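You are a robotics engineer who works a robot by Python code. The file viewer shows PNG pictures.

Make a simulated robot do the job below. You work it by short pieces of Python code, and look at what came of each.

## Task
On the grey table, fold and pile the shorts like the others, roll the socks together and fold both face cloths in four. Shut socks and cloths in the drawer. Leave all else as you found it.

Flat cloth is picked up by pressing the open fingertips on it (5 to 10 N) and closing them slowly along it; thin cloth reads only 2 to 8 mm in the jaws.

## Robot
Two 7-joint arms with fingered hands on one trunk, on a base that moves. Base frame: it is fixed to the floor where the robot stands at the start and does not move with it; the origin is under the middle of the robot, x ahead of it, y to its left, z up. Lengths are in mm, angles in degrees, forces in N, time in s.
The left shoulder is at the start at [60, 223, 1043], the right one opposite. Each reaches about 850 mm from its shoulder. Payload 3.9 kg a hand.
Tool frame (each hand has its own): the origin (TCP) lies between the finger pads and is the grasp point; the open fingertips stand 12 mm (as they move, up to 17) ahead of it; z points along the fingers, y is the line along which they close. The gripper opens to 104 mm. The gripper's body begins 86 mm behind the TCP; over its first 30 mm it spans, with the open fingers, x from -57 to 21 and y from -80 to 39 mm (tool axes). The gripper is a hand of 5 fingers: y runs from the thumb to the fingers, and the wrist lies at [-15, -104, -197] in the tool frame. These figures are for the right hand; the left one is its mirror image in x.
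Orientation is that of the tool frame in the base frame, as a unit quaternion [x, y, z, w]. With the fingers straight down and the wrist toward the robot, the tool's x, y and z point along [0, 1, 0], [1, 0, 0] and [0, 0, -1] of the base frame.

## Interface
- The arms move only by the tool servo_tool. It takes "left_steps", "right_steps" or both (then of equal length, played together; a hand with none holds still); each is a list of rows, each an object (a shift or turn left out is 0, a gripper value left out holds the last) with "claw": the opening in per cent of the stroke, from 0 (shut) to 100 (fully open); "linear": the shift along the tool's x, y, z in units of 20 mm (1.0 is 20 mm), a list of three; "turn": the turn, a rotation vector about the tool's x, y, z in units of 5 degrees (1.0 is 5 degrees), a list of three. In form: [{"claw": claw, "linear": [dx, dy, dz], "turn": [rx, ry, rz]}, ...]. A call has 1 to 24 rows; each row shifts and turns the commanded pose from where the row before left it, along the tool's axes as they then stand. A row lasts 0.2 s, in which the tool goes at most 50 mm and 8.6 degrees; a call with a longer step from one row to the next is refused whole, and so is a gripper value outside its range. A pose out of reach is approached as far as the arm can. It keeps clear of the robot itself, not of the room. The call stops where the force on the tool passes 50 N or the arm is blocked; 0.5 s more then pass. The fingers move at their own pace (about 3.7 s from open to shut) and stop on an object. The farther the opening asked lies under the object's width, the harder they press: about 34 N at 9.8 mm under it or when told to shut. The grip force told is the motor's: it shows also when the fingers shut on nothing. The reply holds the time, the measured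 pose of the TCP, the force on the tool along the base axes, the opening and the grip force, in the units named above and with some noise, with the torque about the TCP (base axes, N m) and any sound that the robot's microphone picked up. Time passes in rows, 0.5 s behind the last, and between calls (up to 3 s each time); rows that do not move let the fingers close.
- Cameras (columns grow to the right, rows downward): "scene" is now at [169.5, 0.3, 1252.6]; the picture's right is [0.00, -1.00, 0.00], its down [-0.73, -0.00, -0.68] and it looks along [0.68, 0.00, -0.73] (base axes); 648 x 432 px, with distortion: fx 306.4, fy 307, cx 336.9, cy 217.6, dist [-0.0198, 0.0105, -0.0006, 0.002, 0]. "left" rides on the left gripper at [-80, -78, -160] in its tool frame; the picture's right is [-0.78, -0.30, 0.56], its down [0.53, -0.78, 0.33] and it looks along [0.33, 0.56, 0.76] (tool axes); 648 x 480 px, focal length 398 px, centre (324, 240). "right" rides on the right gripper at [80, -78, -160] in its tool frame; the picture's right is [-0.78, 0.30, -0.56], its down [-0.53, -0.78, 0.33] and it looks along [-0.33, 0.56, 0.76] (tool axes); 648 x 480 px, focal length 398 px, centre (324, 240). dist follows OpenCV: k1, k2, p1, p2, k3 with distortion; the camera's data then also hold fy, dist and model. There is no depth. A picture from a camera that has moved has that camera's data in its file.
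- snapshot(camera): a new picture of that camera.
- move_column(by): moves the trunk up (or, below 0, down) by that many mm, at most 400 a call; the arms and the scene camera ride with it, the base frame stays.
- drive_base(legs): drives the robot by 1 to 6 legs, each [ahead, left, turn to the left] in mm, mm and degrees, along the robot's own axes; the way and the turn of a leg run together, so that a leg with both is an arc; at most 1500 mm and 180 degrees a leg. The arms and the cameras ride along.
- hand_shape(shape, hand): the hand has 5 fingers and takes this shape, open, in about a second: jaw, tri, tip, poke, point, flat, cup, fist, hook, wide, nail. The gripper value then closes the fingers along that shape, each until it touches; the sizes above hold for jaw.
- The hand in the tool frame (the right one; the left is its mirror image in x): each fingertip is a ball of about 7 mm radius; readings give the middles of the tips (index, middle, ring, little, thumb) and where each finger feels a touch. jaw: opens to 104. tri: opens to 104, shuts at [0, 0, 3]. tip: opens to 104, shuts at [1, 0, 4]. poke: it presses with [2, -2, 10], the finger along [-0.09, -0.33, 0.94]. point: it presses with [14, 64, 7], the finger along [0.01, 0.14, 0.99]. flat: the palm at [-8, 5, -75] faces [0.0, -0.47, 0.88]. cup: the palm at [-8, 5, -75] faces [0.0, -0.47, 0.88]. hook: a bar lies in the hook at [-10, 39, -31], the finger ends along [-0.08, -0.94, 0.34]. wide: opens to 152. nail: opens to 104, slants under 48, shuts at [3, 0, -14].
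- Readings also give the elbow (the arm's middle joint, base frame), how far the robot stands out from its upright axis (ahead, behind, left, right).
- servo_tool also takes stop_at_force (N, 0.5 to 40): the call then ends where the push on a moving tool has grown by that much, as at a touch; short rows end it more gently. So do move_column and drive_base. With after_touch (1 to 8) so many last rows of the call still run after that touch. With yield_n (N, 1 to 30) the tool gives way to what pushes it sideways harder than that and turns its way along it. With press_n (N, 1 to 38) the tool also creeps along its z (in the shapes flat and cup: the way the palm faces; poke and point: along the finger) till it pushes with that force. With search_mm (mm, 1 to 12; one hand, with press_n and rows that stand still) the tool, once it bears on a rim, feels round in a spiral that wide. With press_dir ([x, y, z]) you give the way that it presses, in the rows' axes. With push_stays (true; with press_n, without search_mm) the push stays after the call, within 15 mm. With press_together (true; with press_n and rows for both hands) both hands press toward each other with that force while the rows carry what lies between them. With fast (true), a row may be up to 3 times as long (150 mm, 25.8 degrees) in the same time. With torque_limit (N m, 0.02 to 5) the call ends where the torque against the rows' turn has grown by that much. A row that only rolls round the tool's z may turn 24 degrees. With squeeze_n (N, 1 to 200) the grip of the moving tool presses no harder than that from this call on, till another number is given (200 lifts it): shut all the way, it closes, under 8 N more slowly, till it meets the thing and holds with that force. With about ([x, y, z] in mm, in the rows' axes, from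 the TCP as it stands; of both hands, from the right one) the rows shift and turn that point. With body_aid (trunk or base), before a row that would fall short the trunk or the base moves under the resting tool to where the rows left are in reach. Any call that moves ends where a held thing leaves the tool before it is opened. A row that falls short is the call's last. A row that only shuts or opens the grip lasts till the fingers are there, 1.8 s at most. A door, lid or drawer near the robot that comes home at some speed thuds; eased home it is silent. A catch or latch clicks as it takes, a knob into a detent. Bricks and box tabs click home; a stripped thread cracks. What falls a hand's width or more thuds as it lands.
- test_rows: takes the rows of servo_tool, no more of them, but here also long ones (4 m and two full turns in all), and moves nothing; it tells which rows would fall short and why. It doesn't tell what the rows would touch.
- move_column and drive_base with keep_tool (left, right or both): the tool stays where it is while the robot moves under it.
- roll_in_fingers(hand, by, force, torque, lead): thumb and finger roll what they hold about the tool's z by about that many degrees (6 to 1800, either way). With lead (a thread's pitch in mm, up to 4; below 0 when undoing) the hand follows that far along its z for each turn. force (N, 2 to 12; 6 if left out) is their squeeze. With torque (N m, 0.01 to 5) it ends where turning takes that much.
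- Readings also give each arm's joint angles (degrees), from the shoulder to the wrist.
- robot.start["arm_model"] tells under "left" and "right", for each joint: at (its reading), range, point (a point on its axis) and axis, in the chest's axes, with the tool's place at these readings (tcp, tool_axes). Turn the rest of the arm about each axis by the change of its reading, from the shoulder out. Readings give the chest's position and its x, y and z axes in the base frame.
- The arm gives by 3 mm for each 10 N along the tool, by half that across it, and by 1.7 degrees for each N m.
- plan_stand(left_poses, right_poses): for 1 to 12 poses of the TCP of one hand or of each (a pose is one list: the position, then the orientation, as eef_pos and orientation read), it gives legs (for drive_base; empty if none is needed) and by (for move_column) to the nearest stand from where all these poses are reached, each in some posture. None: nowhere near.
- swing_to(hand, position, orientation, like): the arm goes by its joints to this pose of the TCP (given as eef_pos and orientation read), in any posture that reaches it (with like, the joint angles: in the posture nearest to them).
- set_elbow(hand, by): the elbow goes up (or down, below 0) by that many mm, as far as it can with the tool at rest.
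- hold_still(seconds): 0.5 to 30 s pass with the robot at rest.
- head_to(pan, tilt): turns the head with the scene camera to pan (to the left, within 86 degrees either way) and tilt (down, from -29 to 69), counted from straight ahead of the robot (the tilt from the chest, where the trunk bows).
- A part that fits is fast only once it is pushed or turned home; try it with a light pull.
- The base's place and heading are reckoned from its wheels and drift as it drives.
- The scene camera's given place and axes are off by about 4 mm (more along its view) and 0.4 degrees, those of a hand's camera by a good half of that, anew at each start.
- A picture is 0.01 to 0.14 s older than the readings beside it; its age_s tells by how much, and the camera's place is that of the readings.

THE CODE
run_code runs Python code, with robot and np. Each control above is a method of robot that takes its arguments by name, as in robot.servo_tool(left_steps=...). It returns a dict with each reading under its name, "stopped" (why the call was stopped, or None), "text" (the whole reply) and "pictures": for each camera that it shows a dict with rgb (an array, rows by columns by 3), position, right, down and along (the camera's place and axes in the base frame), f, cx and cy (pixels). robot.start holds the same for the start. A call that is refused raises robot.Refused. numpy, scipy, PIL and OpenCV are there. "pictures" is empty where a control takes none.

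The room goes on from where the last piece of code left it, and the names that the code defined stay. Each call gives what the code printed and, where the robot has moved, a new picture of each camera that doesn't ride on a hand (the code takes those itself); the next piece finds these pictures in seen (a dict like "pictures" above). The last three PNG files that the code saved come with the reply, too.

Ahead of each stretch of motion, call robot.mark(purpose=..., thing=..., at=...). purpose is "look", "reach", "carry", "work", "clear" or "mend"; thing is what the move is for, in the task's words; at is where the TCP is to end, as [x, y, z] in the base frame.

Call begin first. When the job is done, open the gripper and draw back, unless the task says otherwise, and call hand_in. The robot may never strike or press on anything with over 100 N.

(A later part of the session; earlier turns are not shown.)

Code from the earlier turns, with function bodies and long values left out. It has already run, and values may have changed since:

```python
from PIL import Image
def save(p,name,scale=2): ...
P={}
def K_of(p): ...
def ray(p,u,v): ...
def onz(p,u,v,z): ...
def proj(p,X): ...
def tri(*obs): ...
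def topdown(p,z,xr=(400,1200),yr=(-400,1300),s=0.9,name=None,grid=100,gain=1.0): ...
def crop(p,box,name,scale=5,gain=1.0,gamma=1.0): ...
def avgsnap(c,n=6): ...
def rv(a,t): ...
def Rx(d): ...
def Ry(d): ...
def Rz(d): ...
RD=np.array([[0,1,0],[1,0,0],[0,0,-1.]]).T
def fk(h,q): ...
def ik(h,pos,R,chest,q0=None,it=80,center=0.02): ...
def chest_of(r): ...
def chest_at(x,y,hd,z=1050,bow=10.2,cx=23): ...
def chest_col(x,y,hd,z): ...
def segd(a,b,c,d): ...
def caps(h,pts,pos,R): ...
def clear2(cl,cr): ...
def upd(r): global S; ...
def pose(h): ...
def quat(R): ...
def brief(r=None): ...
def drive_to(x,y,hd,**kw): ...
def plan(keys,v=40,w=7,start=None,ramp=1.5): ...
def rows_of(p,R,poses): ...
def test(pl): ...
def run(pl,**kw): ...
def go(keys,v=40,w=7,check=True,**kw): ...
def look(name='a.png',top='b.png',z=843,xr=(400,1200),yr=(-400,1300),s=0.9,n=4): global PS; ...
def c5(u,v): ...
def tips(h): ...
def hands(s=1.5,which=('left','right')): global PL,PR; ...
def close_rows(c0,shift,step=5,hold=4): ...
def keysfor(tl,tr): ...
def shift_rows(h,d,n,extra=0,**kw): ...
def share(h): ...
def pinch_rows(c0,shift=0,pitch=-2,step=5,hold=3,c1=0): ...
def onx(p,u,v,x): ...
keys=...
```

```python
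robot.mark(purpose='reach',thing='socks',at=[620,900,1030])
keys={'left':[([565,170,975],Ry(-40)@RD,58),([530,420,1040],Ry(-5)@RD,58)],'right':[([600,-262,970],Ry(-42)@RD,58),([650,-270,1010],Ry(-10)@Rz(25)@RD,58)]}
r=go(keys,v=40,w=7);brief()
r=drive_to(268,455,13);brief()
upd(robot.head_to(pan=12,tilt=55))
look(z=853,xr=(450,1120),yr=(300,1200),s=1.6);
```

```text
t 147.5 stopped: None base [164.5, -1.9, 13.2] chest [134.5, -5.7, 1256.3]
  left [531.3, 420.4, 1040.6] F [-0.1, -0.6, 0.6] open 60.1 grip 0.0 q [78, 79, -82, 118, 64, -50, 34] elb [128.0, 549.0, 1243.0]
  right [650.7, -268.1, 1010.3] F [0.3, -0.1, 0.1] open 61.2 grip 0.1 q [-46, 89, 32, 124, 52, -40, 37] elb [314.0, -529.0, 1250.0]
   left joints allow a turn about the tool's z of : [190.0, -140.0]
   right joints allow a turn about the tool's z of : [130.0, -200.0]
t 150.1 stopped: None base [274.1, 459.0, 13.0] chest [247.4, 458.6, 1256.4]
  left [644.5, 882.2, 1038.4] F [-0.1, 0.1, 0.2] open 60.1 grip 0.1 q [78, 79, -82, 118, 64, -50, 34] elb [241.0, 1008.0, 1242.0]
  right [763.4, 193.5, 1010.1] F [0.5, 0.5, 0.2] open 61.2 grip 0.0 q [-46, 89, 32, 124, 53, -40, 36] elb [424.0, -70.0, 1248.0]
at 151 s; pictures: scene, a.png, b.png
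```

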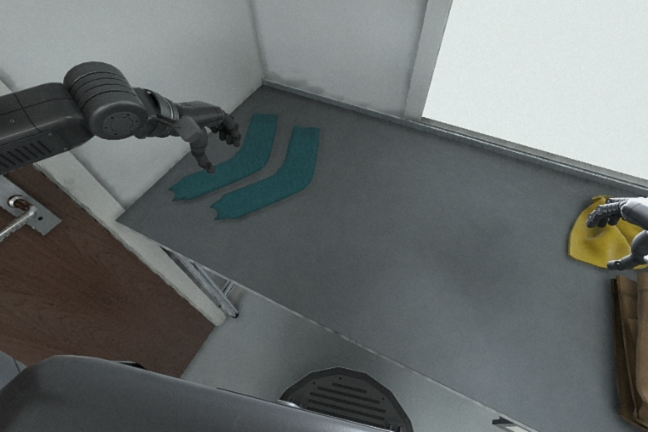

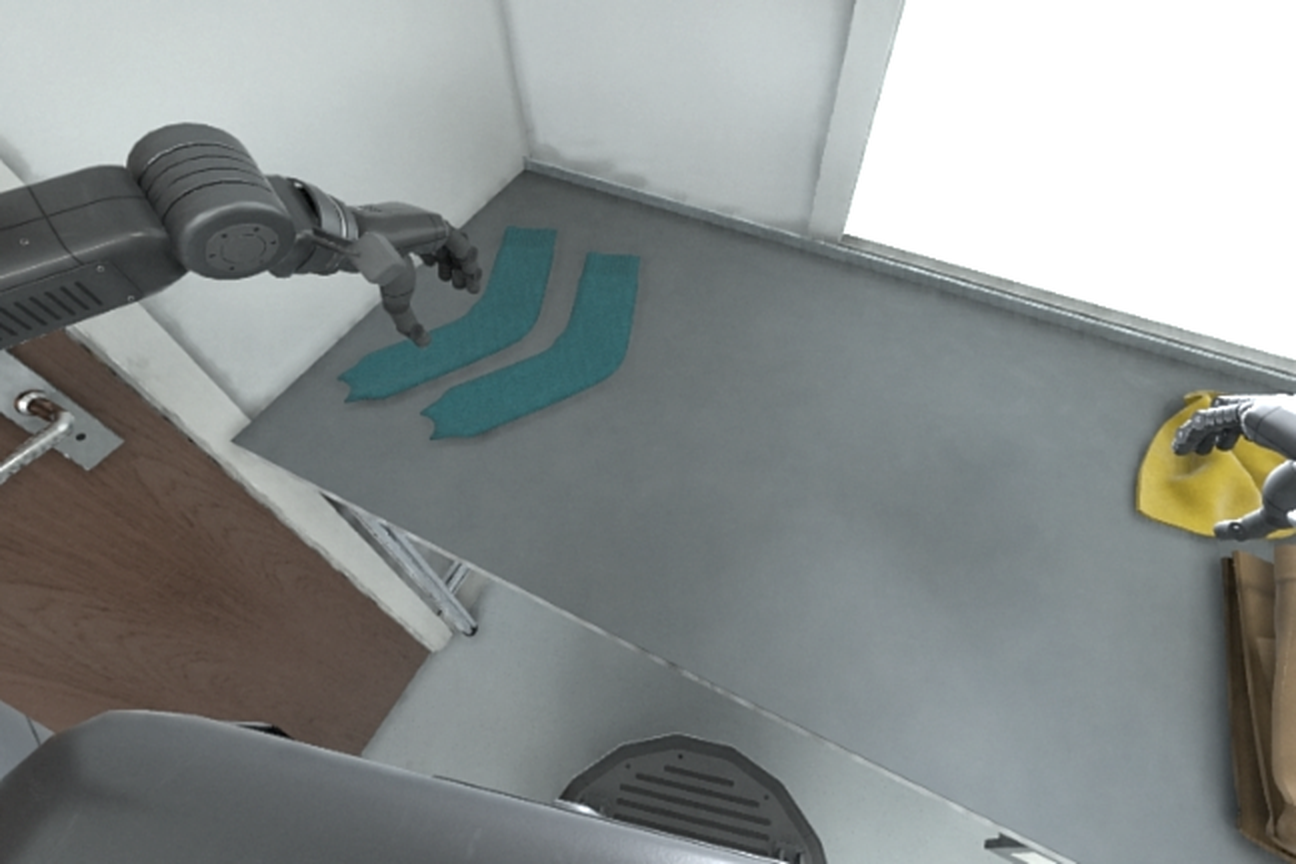

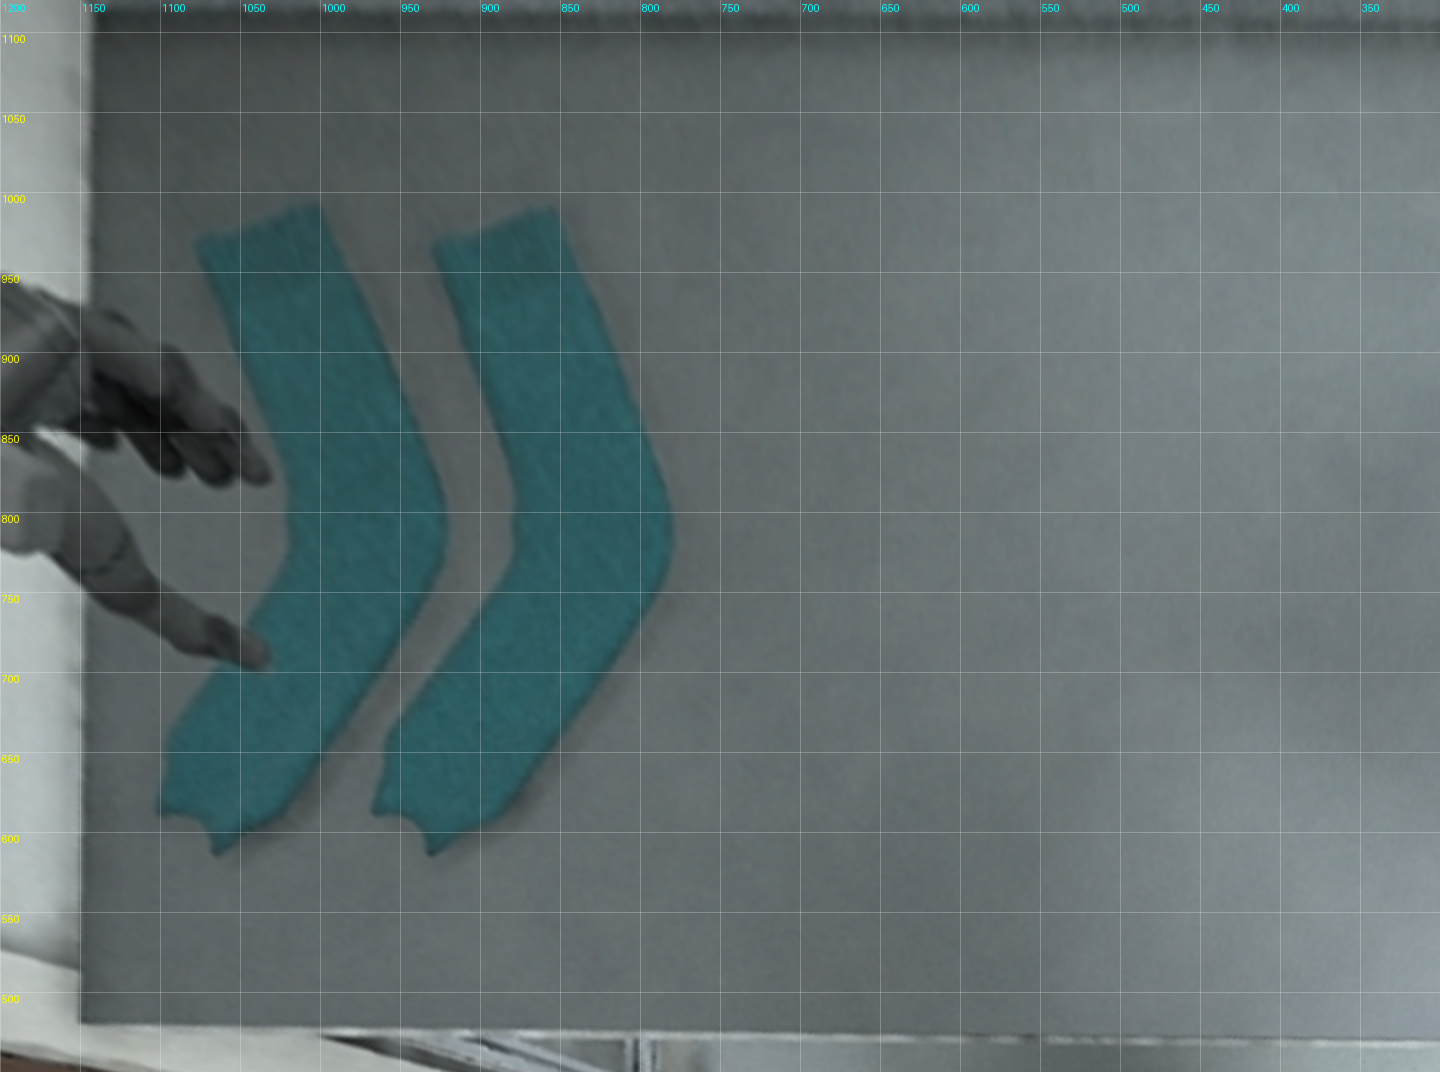

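```python
robot.mark(purpose='reach',thing='socks: toe of the outer sock',at=[650,1046,866])
G=RD@Rx(-1.5)
r=go({'left':[([648,1015,950],G,58),([650,1046,878],G,58)]},v=[35,18]);brief()
r=upd(robot.servo_tool(left_steps=shift_rows('left',[0,0,-9],2,5,claw=58),press_n=6));brief();print(share('left'),tips('left'))
hands(1.5,('left',))
```

```text
t 154.8 stopped: None base [274.1, 458.8, 13.0] chest [246.8, 454.2, 1256.0]
  left [649.3, 1045.7, 879.2] F [0.1, -0.4, 0.3] open 60.1 grip 0.1 q [63, 72, -88, 76, 99, -27, -16] elb [271.0, 1002.0, 1203.0]
  right [762.8, 191.1, 1010.1] F [0.4, -0.3, -0.3] open 61.2 grip 0.1 q [-46, 89, 32, 124, 53, -40, 36] elb [425.0, -70.0, 1248.0]
   left joints allow a turn about the tool's z of : [0.0, 0.0]
t 156.4 stopped: None base [274.1, 458.8, 13.0] chest [246.4, 453.3, 1256.0]
  left [650.7, 1045.5, 868.6] F [0.1, -0.3, 6.1] open 60.1 grip 0.1 q [62, 71, -88, 75, 100, -26, -18] elb [276.0, 1000.0, 1197.0]
  right [762.4, 190.4, 1010.0] F [0.5, -0.2, -0.6] open 61.2 grip 0.0 q [-46, 89, 32, 124, 53, -40, 36] elb [425.0, -70.0, 1248.0]
   left_mean force : [0.09, -0.58, 7.2]
   right_mean force : [0.48, -0.26, -0.27]
   left joints allow a turn about the tool's z of : [0.0, 0.0]
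[ 13. -49.  -3.] [[ 688.1 1039.7  865.8]
 [ 687.7 1056.8  866. ]
 [ 687.8 1072.4  869. ]
 [ 690.  1088.7  881.7]
 [ 612.1 1046.   864. ]]
at 157 s; pictures: scene, c.png
```

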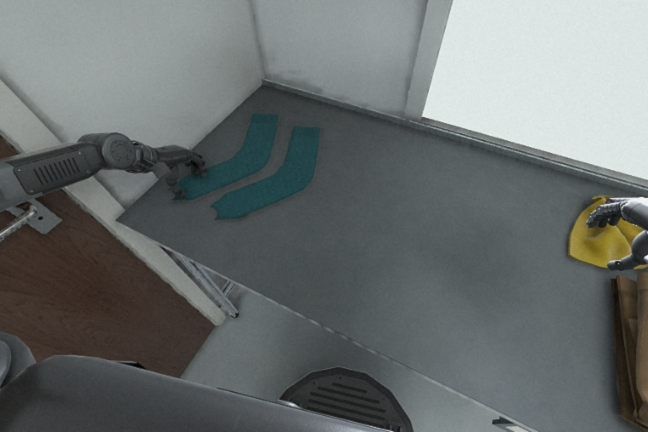

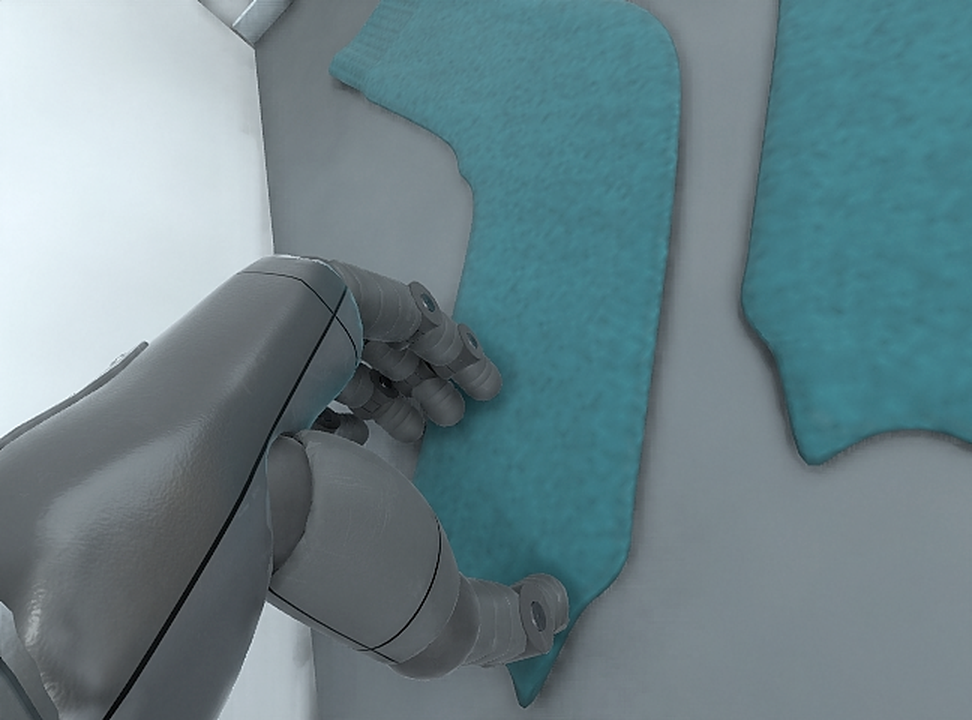

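```python
robot.mark(purpose='work',thing='socks: pinch the outer sock at its toe',at=[675,1046,868])
rows=[{'claw':58,'turn':[0.22,0,0]}]+pinch_rows(58,25,pitch=-1.5)
r=upd(robot.servo_tool(left_steps=rows,press_n=6,squeeze_n=15));brief()
hands(1.2,('left',));Image.open('c.png').save('b.png')
robot.mark(purpose='carry',thing='socks: outer sock onto the other',at=[900,940,1215])
r=go({'left':[([690,1040,905],RD),([780,1015,1020],Ry(-10)@RD),([865,985,1150],Ry(-20)@RD),([885,965,1215],Ry(-25)@RD)]},v=[15,28,28,18]);brief()
look(top=None,n=1);hands(1.3)
```

```text
t 160.7 stopped: None base [274.1, 458.8, 13.0] chest [246.2, 453.3, 1256.0]
  left [674.8, 1045.3, 867.0] F [-0.8, -0.4, 6.0] open 9.4 grip 14.6 q [62, 67, -86, 70, 99, -27, -18] elb [296.0, 996.0, 1188.0]
  right [762.3, 190.3, 1010.1] F [0.5, 0.0, -0.2] open 61.2 grip 0.2 q [-46, 89, 32, 124, 53, -40, 36] elb [425.0, -70.0, 1248.0]
   left_mean force : [-1.32, -0.3, 6.42]
   right_mean force : [0.55, -0.01, -0.26]
   left joints allow a turn about the tool's z of : [0.0, 0.0]
t 166.1 stopped: None base [274.1, 458.8, 13.0] chest [248.0, 453.8, 1257.7]
  left [887.0, 965.3, 1208.6] F [-0.6, -0.3, 1.1] open 7.9 grip 14.9 q [94, 47, -78, 59, 87, -42, -3] elb [415.0, 954.0, 1276.0]
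  right [763.8, 190.8, 1009.5] F [0.6, -0.4, -0.3] open 61.2 grip 0.0 q [-46, 89, 32, 124, 52, -40, 36] elb [425.0, -70.0, 1250.0]
   left joints allow a turn about the tool's z of : [30.0, -100.0]
at 170 s; pictures: scene, b.png, a.png, c.png
```

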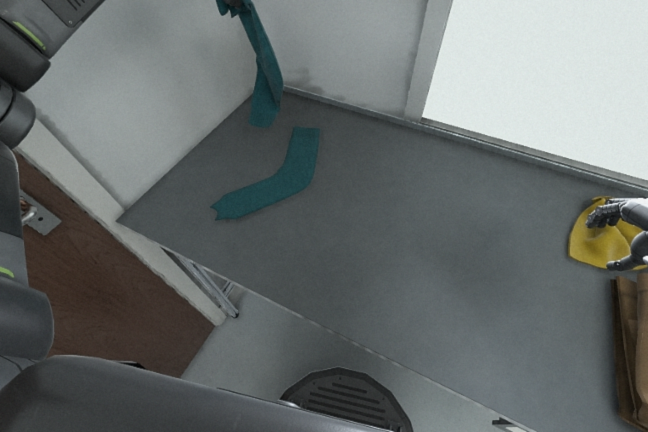

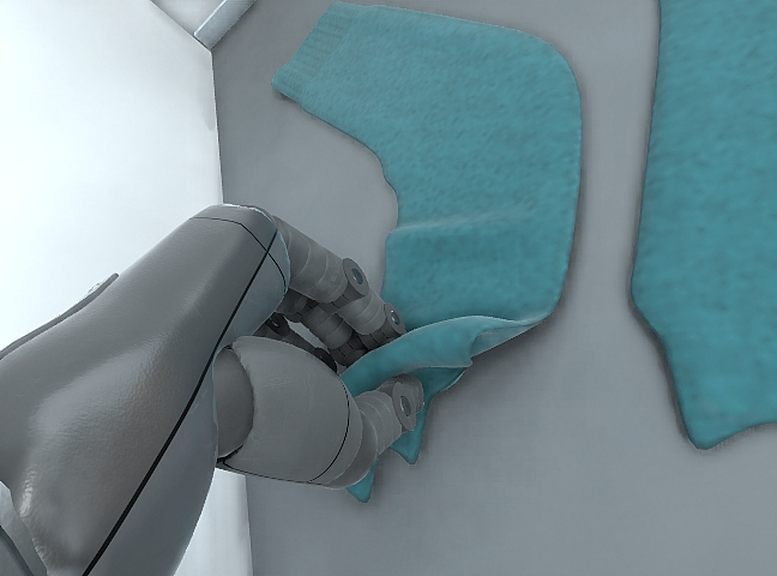

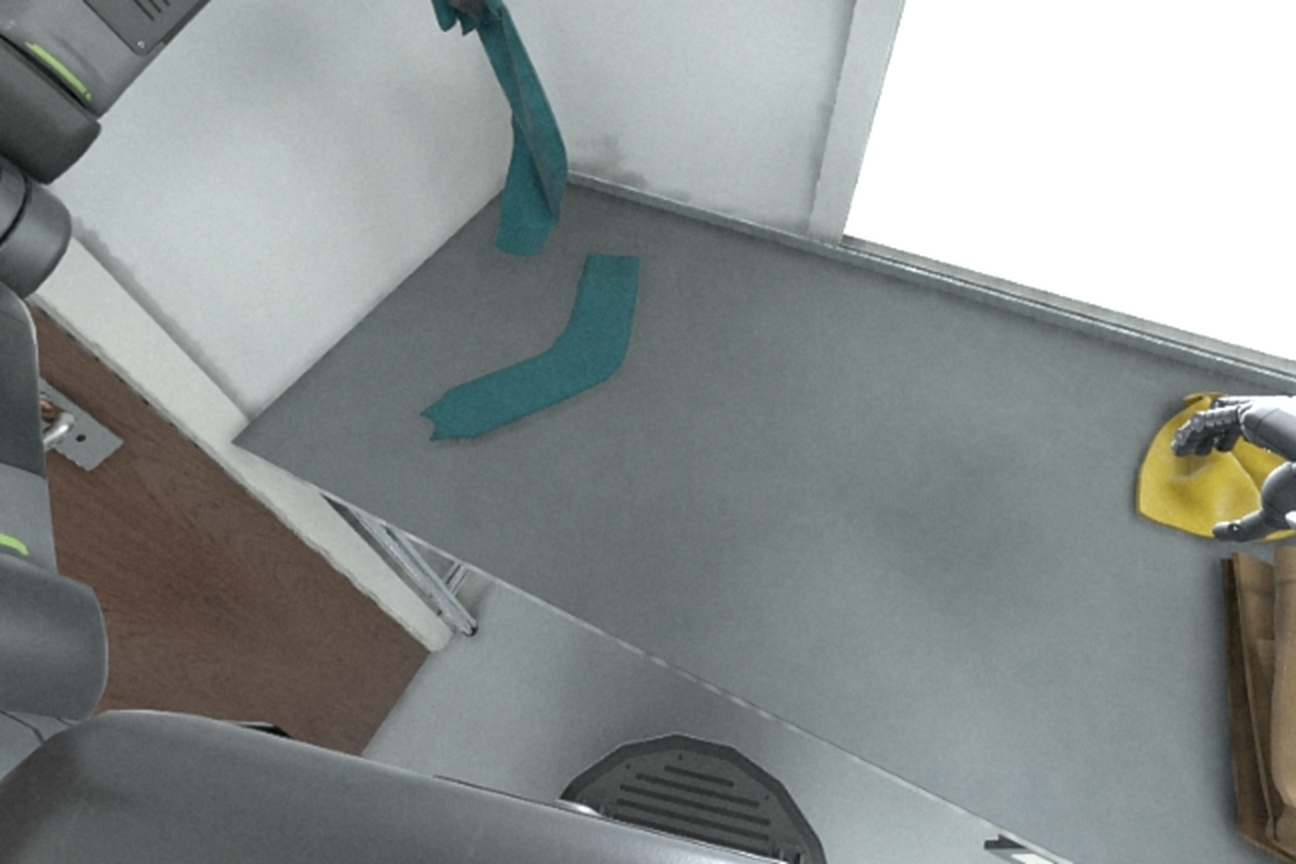

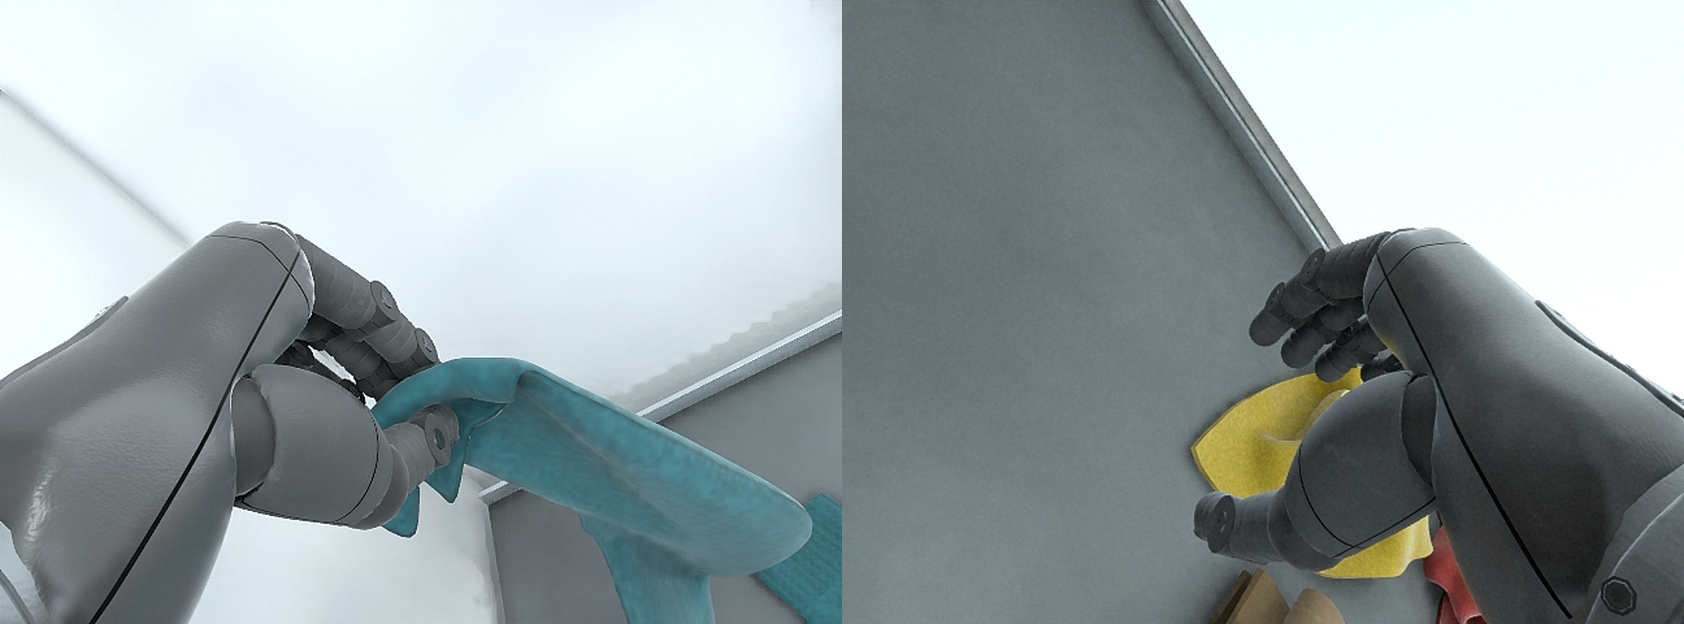

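```python
ims=[]
for i in range(5):
    r=robot.snapshot(camera='scene');p=r['pictures']['scene'];print(r['taken'],r['text'][:40])
    ims.append(crop(p,(200,0,340,150),'_t.jpg',2.4,1.6,0.9))
im=Image.new('RGB',(sum(i.width for i in ims),ims[0].height));x=0
for i in ims: im.paste(i,(x,0));x+=i.width
im.save('a.png')
for x in (880,900,920,940): print(x,[onx(PS,u/2,v/2,x).round() for u,v in ((496,246),(545,251),(567,165),(512,120))])
```

```text
taken
 taken
 taken
 taken
 taken
880 [array([ 880., 1025.,  895.]), array([880., 939., 915.]), array([ 880.,  881., 1056.]), array([ 880.,  947., 1094.])]
900 [array([ 900., 1045.,  874.]), array([900., 955., 895.]), array([ 900.,  895., 1041.]), array([ 900.,  964., 1081.])]
920 [array([ 920., 1064.,  854.]), array([920., 972., 875.]), array([ 920.,  909., 1026.]), array([ 920.,  980., 1067.])]
940 [array([ 940., 1084.,  833.]), array([940., 988., 855.]), array([ 940.,  924., 1012.]), array([ 940.,  997., 1054.])]
at 174 s; pictures: a.png
```

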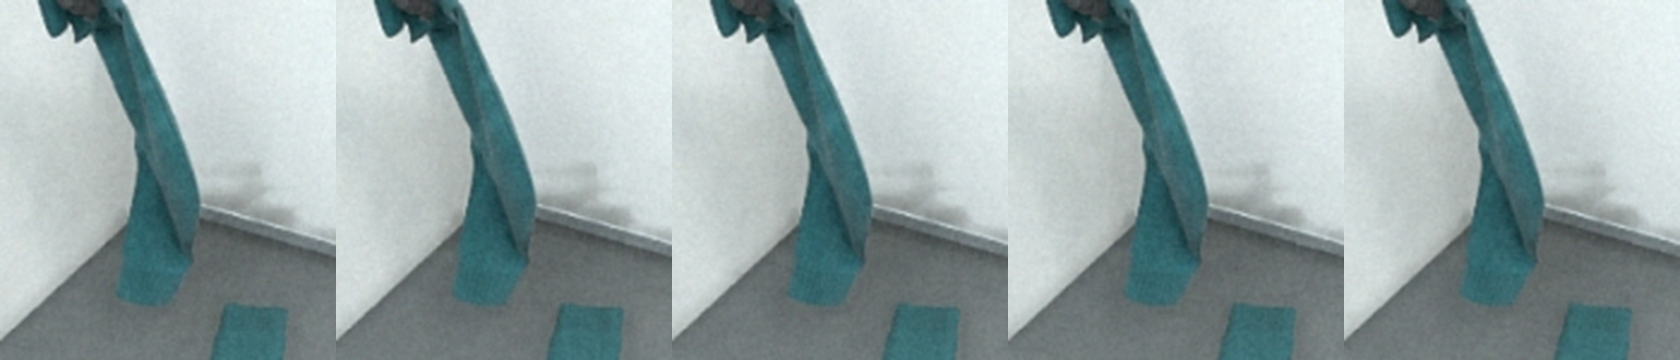

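```python
robot.mark(purpose='carry',thing='socks: outer sock onto the other',at=[675,907,874])
Y=Rz(-7)
r=go({'left':[([975,860,1212],Y@Ry(-25)@RD)]},v=12);brief()
r=go({'left':[([960,861,1180],Y@Ry(-24)@RD),([900,868,1118],Y@Ry(-20)@RD),([830,878,1048],Y@Ry(-14)@RD)]},v=[8,14,16]);brief()
look(top=None,n=1);hands(1.3,('left',))
```

```text
t 177.0 stopped: None base [274.1, 458.8, 13.0] chest [248.8, 452.9, 1257.7]
  left [975.9, 859.7, 1211.6] F [-0.5, 0.0, 1.0] open 7.9 grip 15.4 q [94, 25, -74, 37, 89, -42, -13] elb [505.0, 867.0, 1283.0]
  right [764.1, 190.0, 1009.1] F [0.2, -0.3, -0.3] open 61.2 grip 0.1 q [-46, 89, 32, 124, 52, -40, 36] elb [425.0, -70.0, 1250.0]
   left joints allow a turn about the tool's z of : [10.0, -70.0]
t 182.1 stopped: None base [274.1, 458.8, 13.0] chest [248.0, 453.6, 1255.3]
  left [829.6, 877.9, 1047.8] F [-0.4, -0.2, 0.6] open 7.9 grip 15.7 q [83, 53, -86, 81, 76, -37, 14] elb [385.0, 971.0, 1230.0]
  right [763.7, 190.6, 1009.5] F [0.4, 0.0, -0.1] open 61.2 grip 0.0 q [-45, 89, 32, 124, 53, -40, 36] elb [425.0, -70.0, 1247.0]
   left joints allow a turn about the tool's z of : [70.0, -150.0]
at 182 s; pictures: scene, a.png, c.png
```

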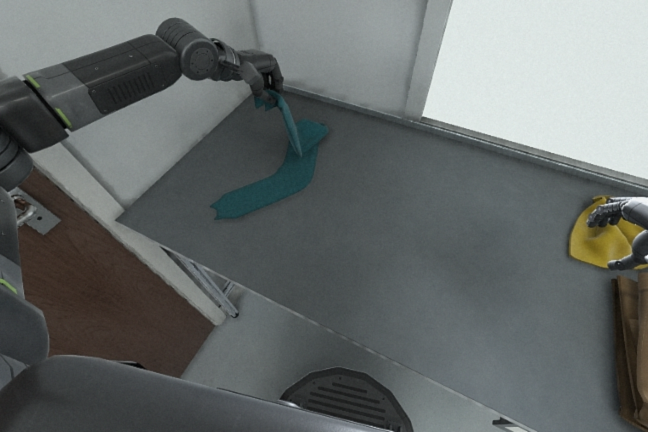

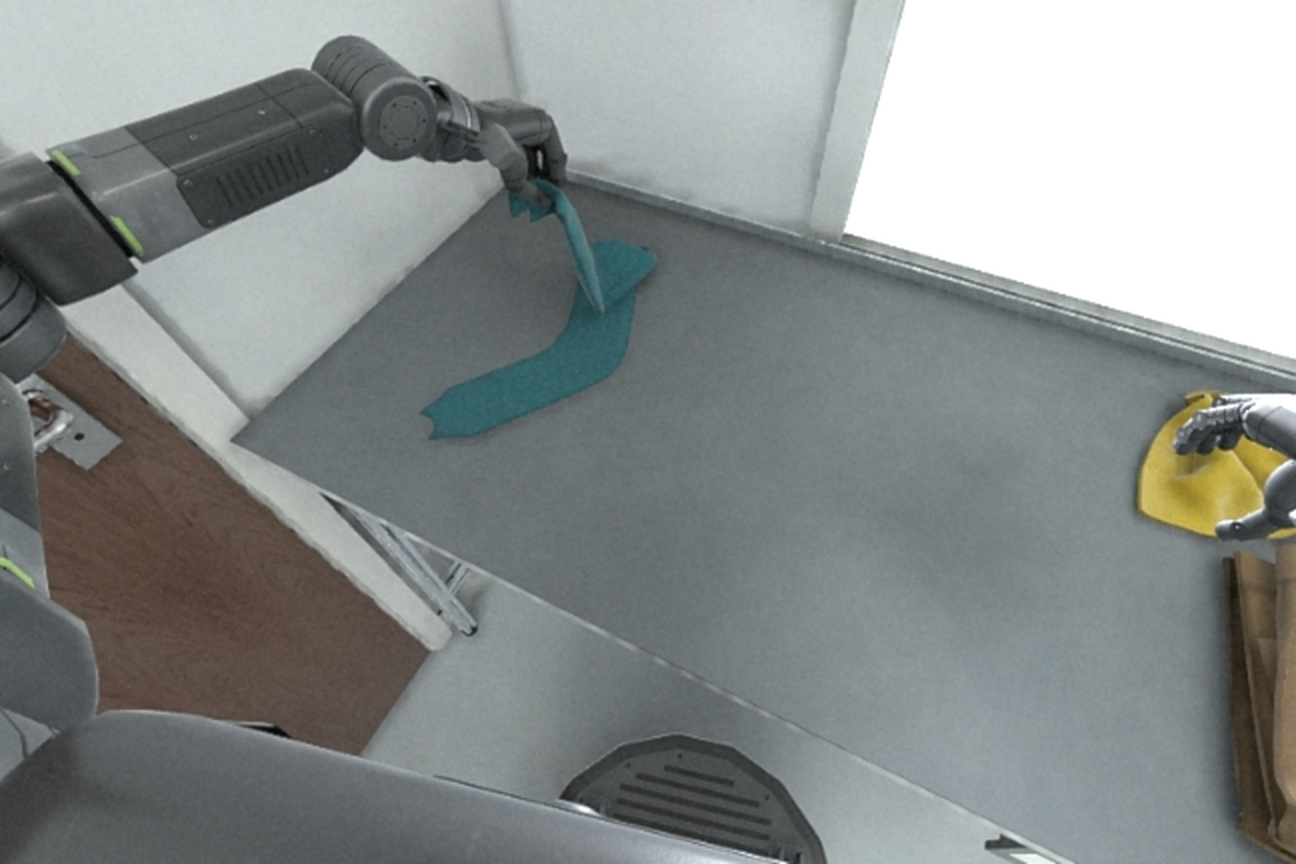

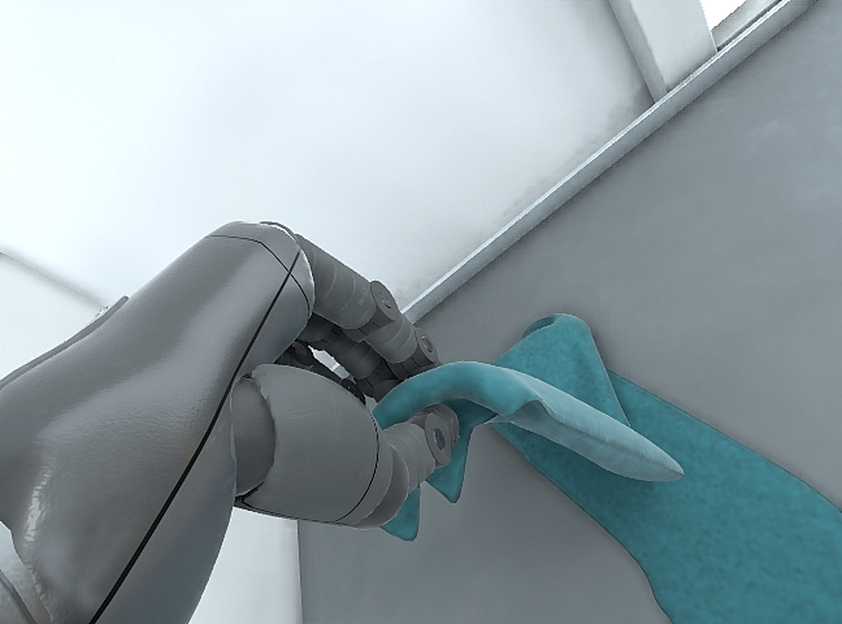

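```python
PS=avgsnap('scene',5)
topdown(PS,860,(560,1100),(740,1100),2.0,name='a.png',grid=20,gain=1.6)
crop(PS,(230,70,350,230),'b.png',7,1.7,0.9)
topdown(PL,860,(760,1100),(740,1100),2.5,name='c.png',grid=20,gain=1.1)
```

```text
at 182 s; pictures: a.png, b.png, c.png
```

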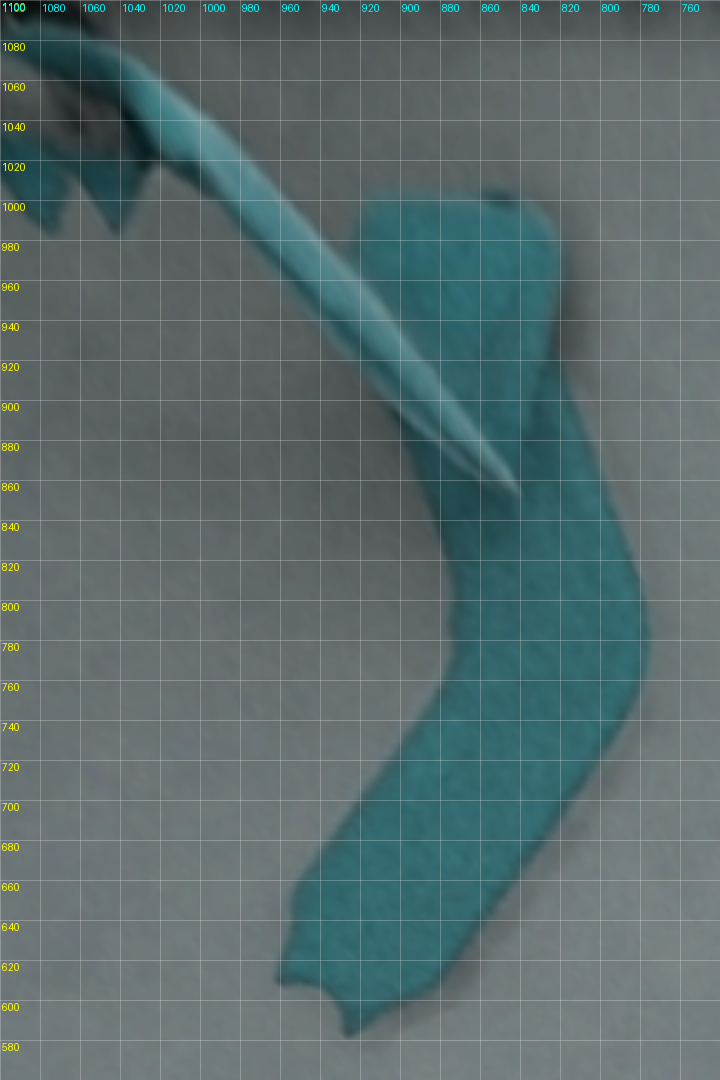

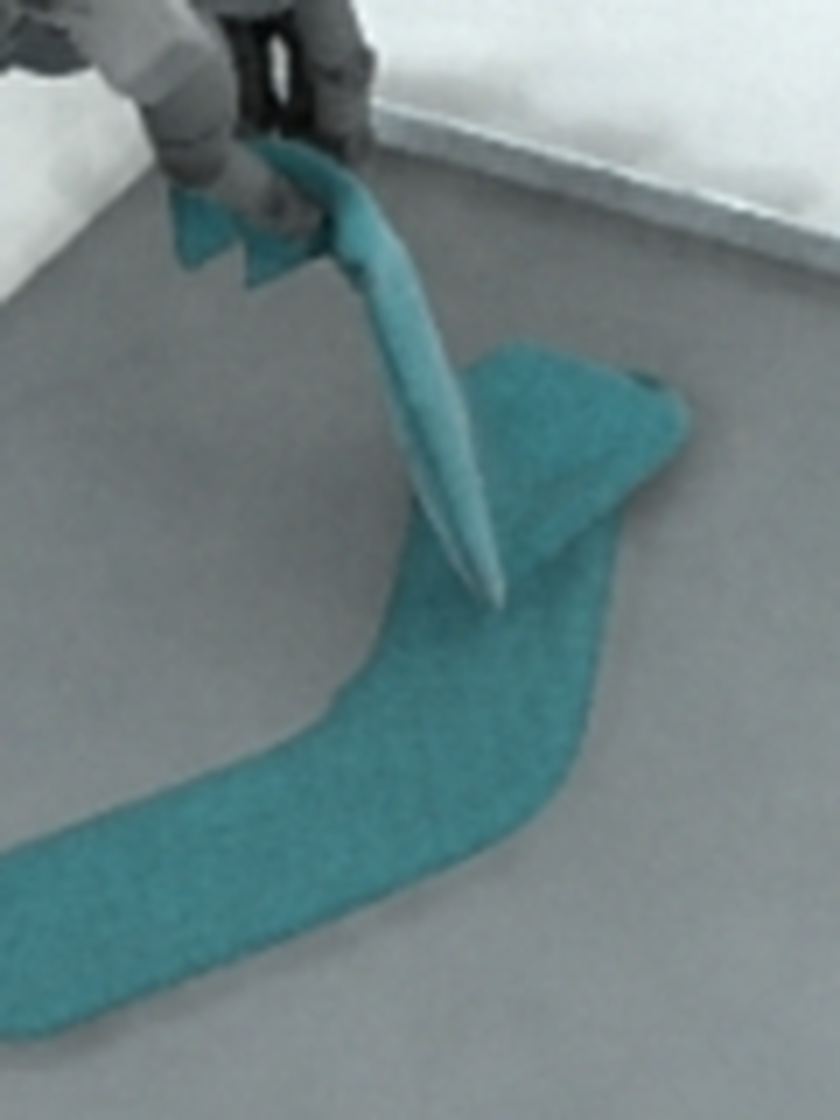

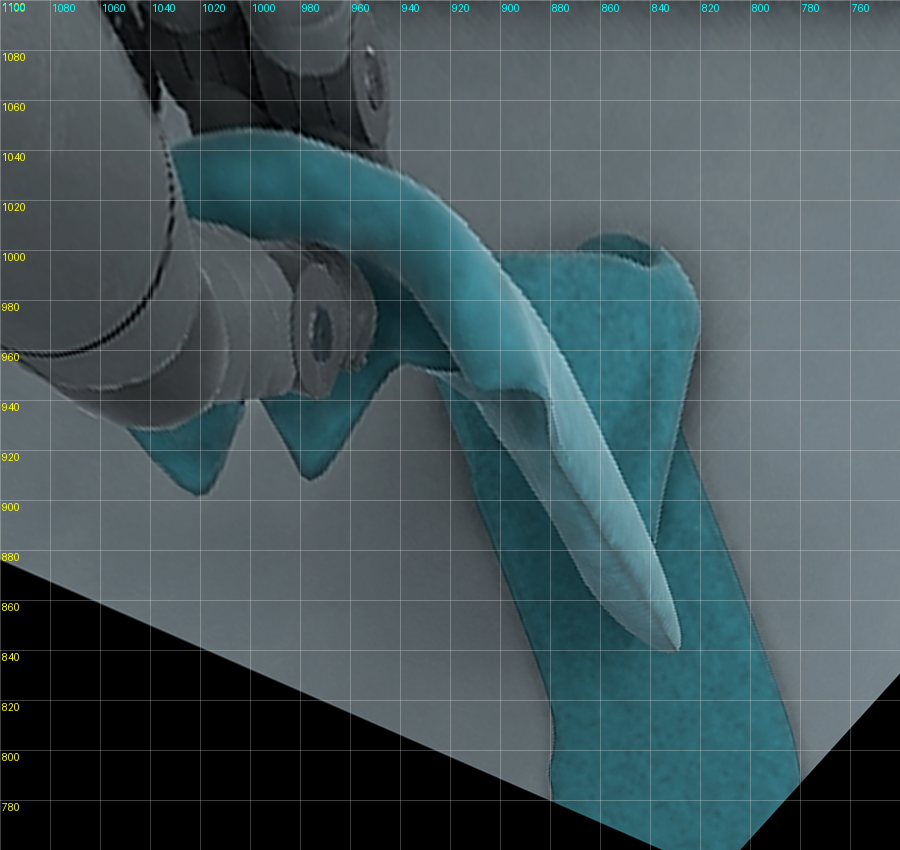

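```python
robot.mark(purpose='carry',thing='socks: outer sock onto the other',at=[770,815,1020])
r=go({'left':[([815,840,1058],Rz(15)@Ry(-12)@RD),([770,810,1030],Rz(28)@Ry(-10)@RD)]},v=14,w=5);brief()
PS=avgsnap('scene',4);hands(1.3,('left',))
crop(PS,(210,90,360,240),'b.png',6,1.7,0.9)
topdown(PL,860,(660,1060),(700,1060),2.2,name='a.png',grid=20,gain=1.1)
```

```text
t 184.9 stopped: None base [274.1, 458.8, 13.0] chest [247.8, 453.0, 1256.4]
  left [769.5, 810.3, 1030.4] F [-0.1, -0.5, 0.2] open 7.9 grip 15.2 q [81, 48, -87, 105, 38, -75, 79] elb [409.0, 957.0, 1222.0]
  right [763.6, 190.2, 1009.4] F [0.5, 0.1, -0.1] open 61.2 grip 0.1 q [-45, 89, 32, 124, 53, -40, 36] elb [425.0, -70.0, 1249.0]
   left joints allow a turn about the tool's z of : [210.0, -120.0]
at 185 s; pictures: scene, c.png, b.png, a.png
```

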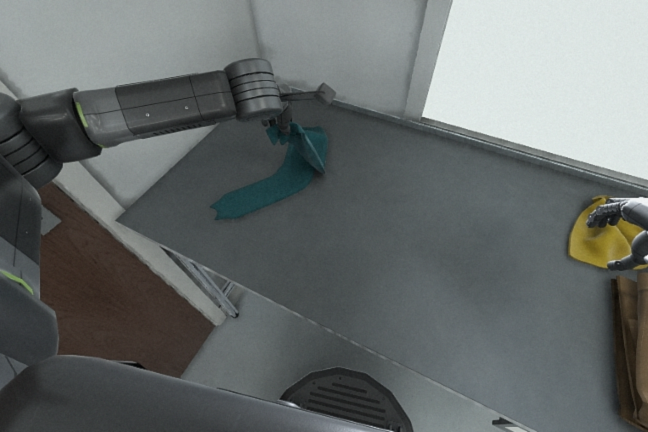

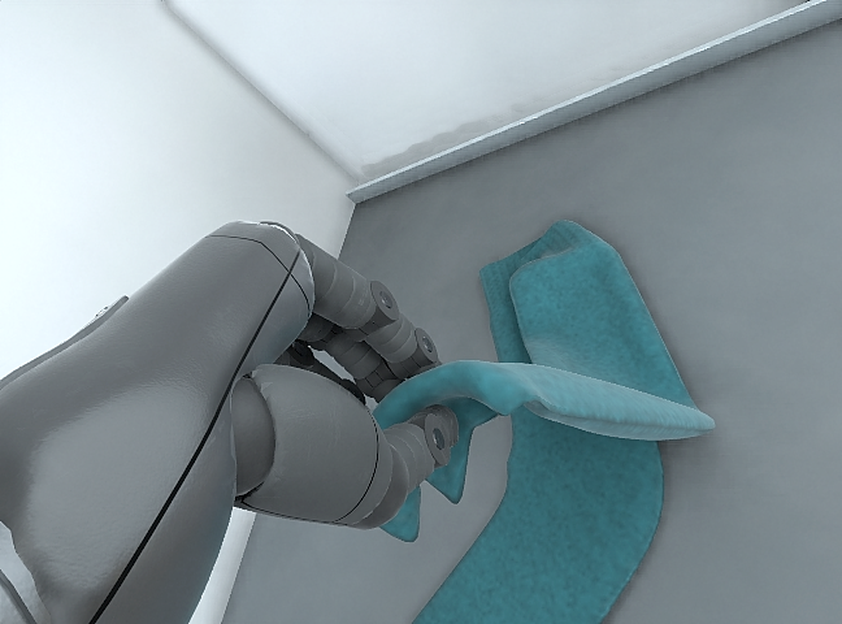

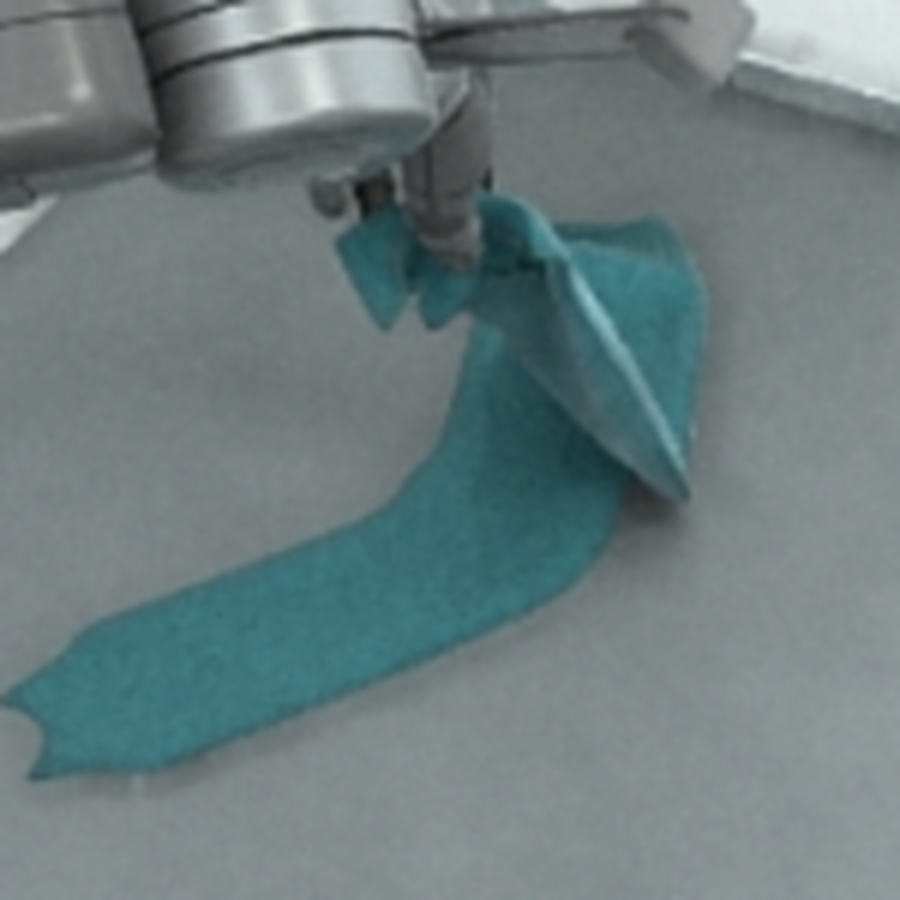

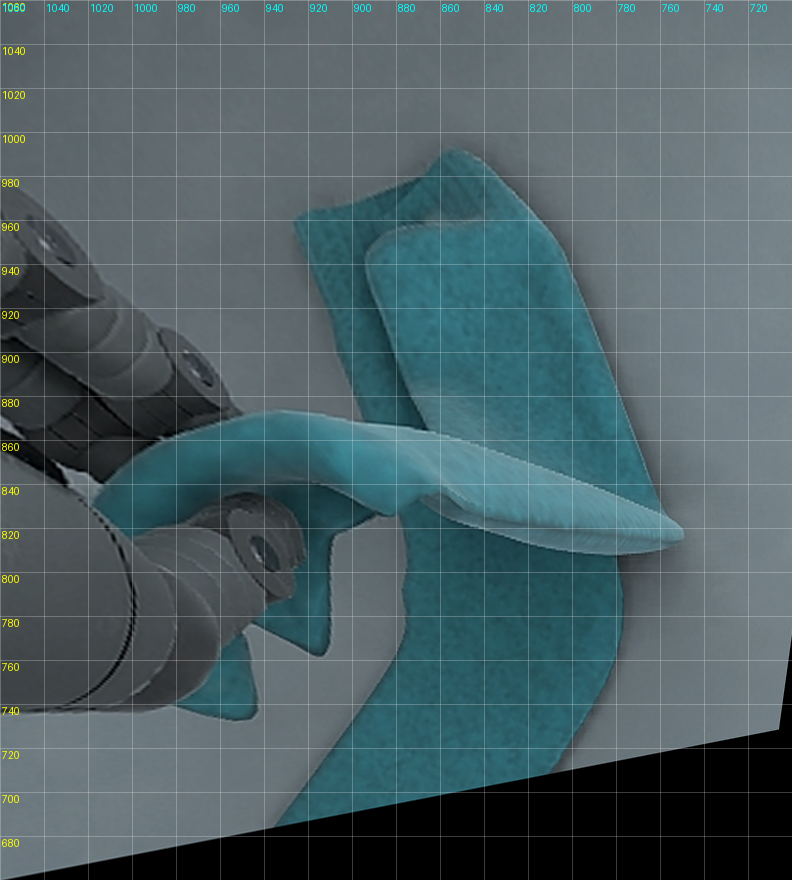

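```python
robot.mark(purpose='carry',thing='socks: outer sock onto the other',at=[668,912,876])
r=go({'left':[([745,850,995],Rz(18)@Ry(-8)@RD),([705,892,935],Rz(6)@Ry(-4)@RD),([668,912,878],RD)]},v=14,w=5);brief()
PS=avgsnap('scene',4);hands(1.3,('left',))
topdown(PS,860,(560,1060),(700,1060),2.0,name='b.png',grid=20,gain=1.6)
topdown(PL,860,(560,1060),(700,1060),2.0,name='a.png',grid=20,gain=1.1)
```

```text
t 189.5 stopped: None base [274.1, 458.8, 13.0] chest [247.1, 453.7, 1256.7]
  left [668.3, 911.5, 877.8] F [-0.1, -0.2, 0.0] open 7.9 grip 15.1 q [72, 68, -100, 97, 55, -31, 37] elb [301.0, 998.0, 1209.0]
  right [763.0, 190.8, 1009.8] F [0.1, -0.1, -0.1] open 61.2 grip 0.2 q [-45, 89, 32, 124, 52, -40, 36] elb [425.0, -70.0, 1249.0]
   left joints allow a turn about the tool's z of : [0.0, -170.0]
at 190 s; pictures: scene, c.png, b.png, a.png
```

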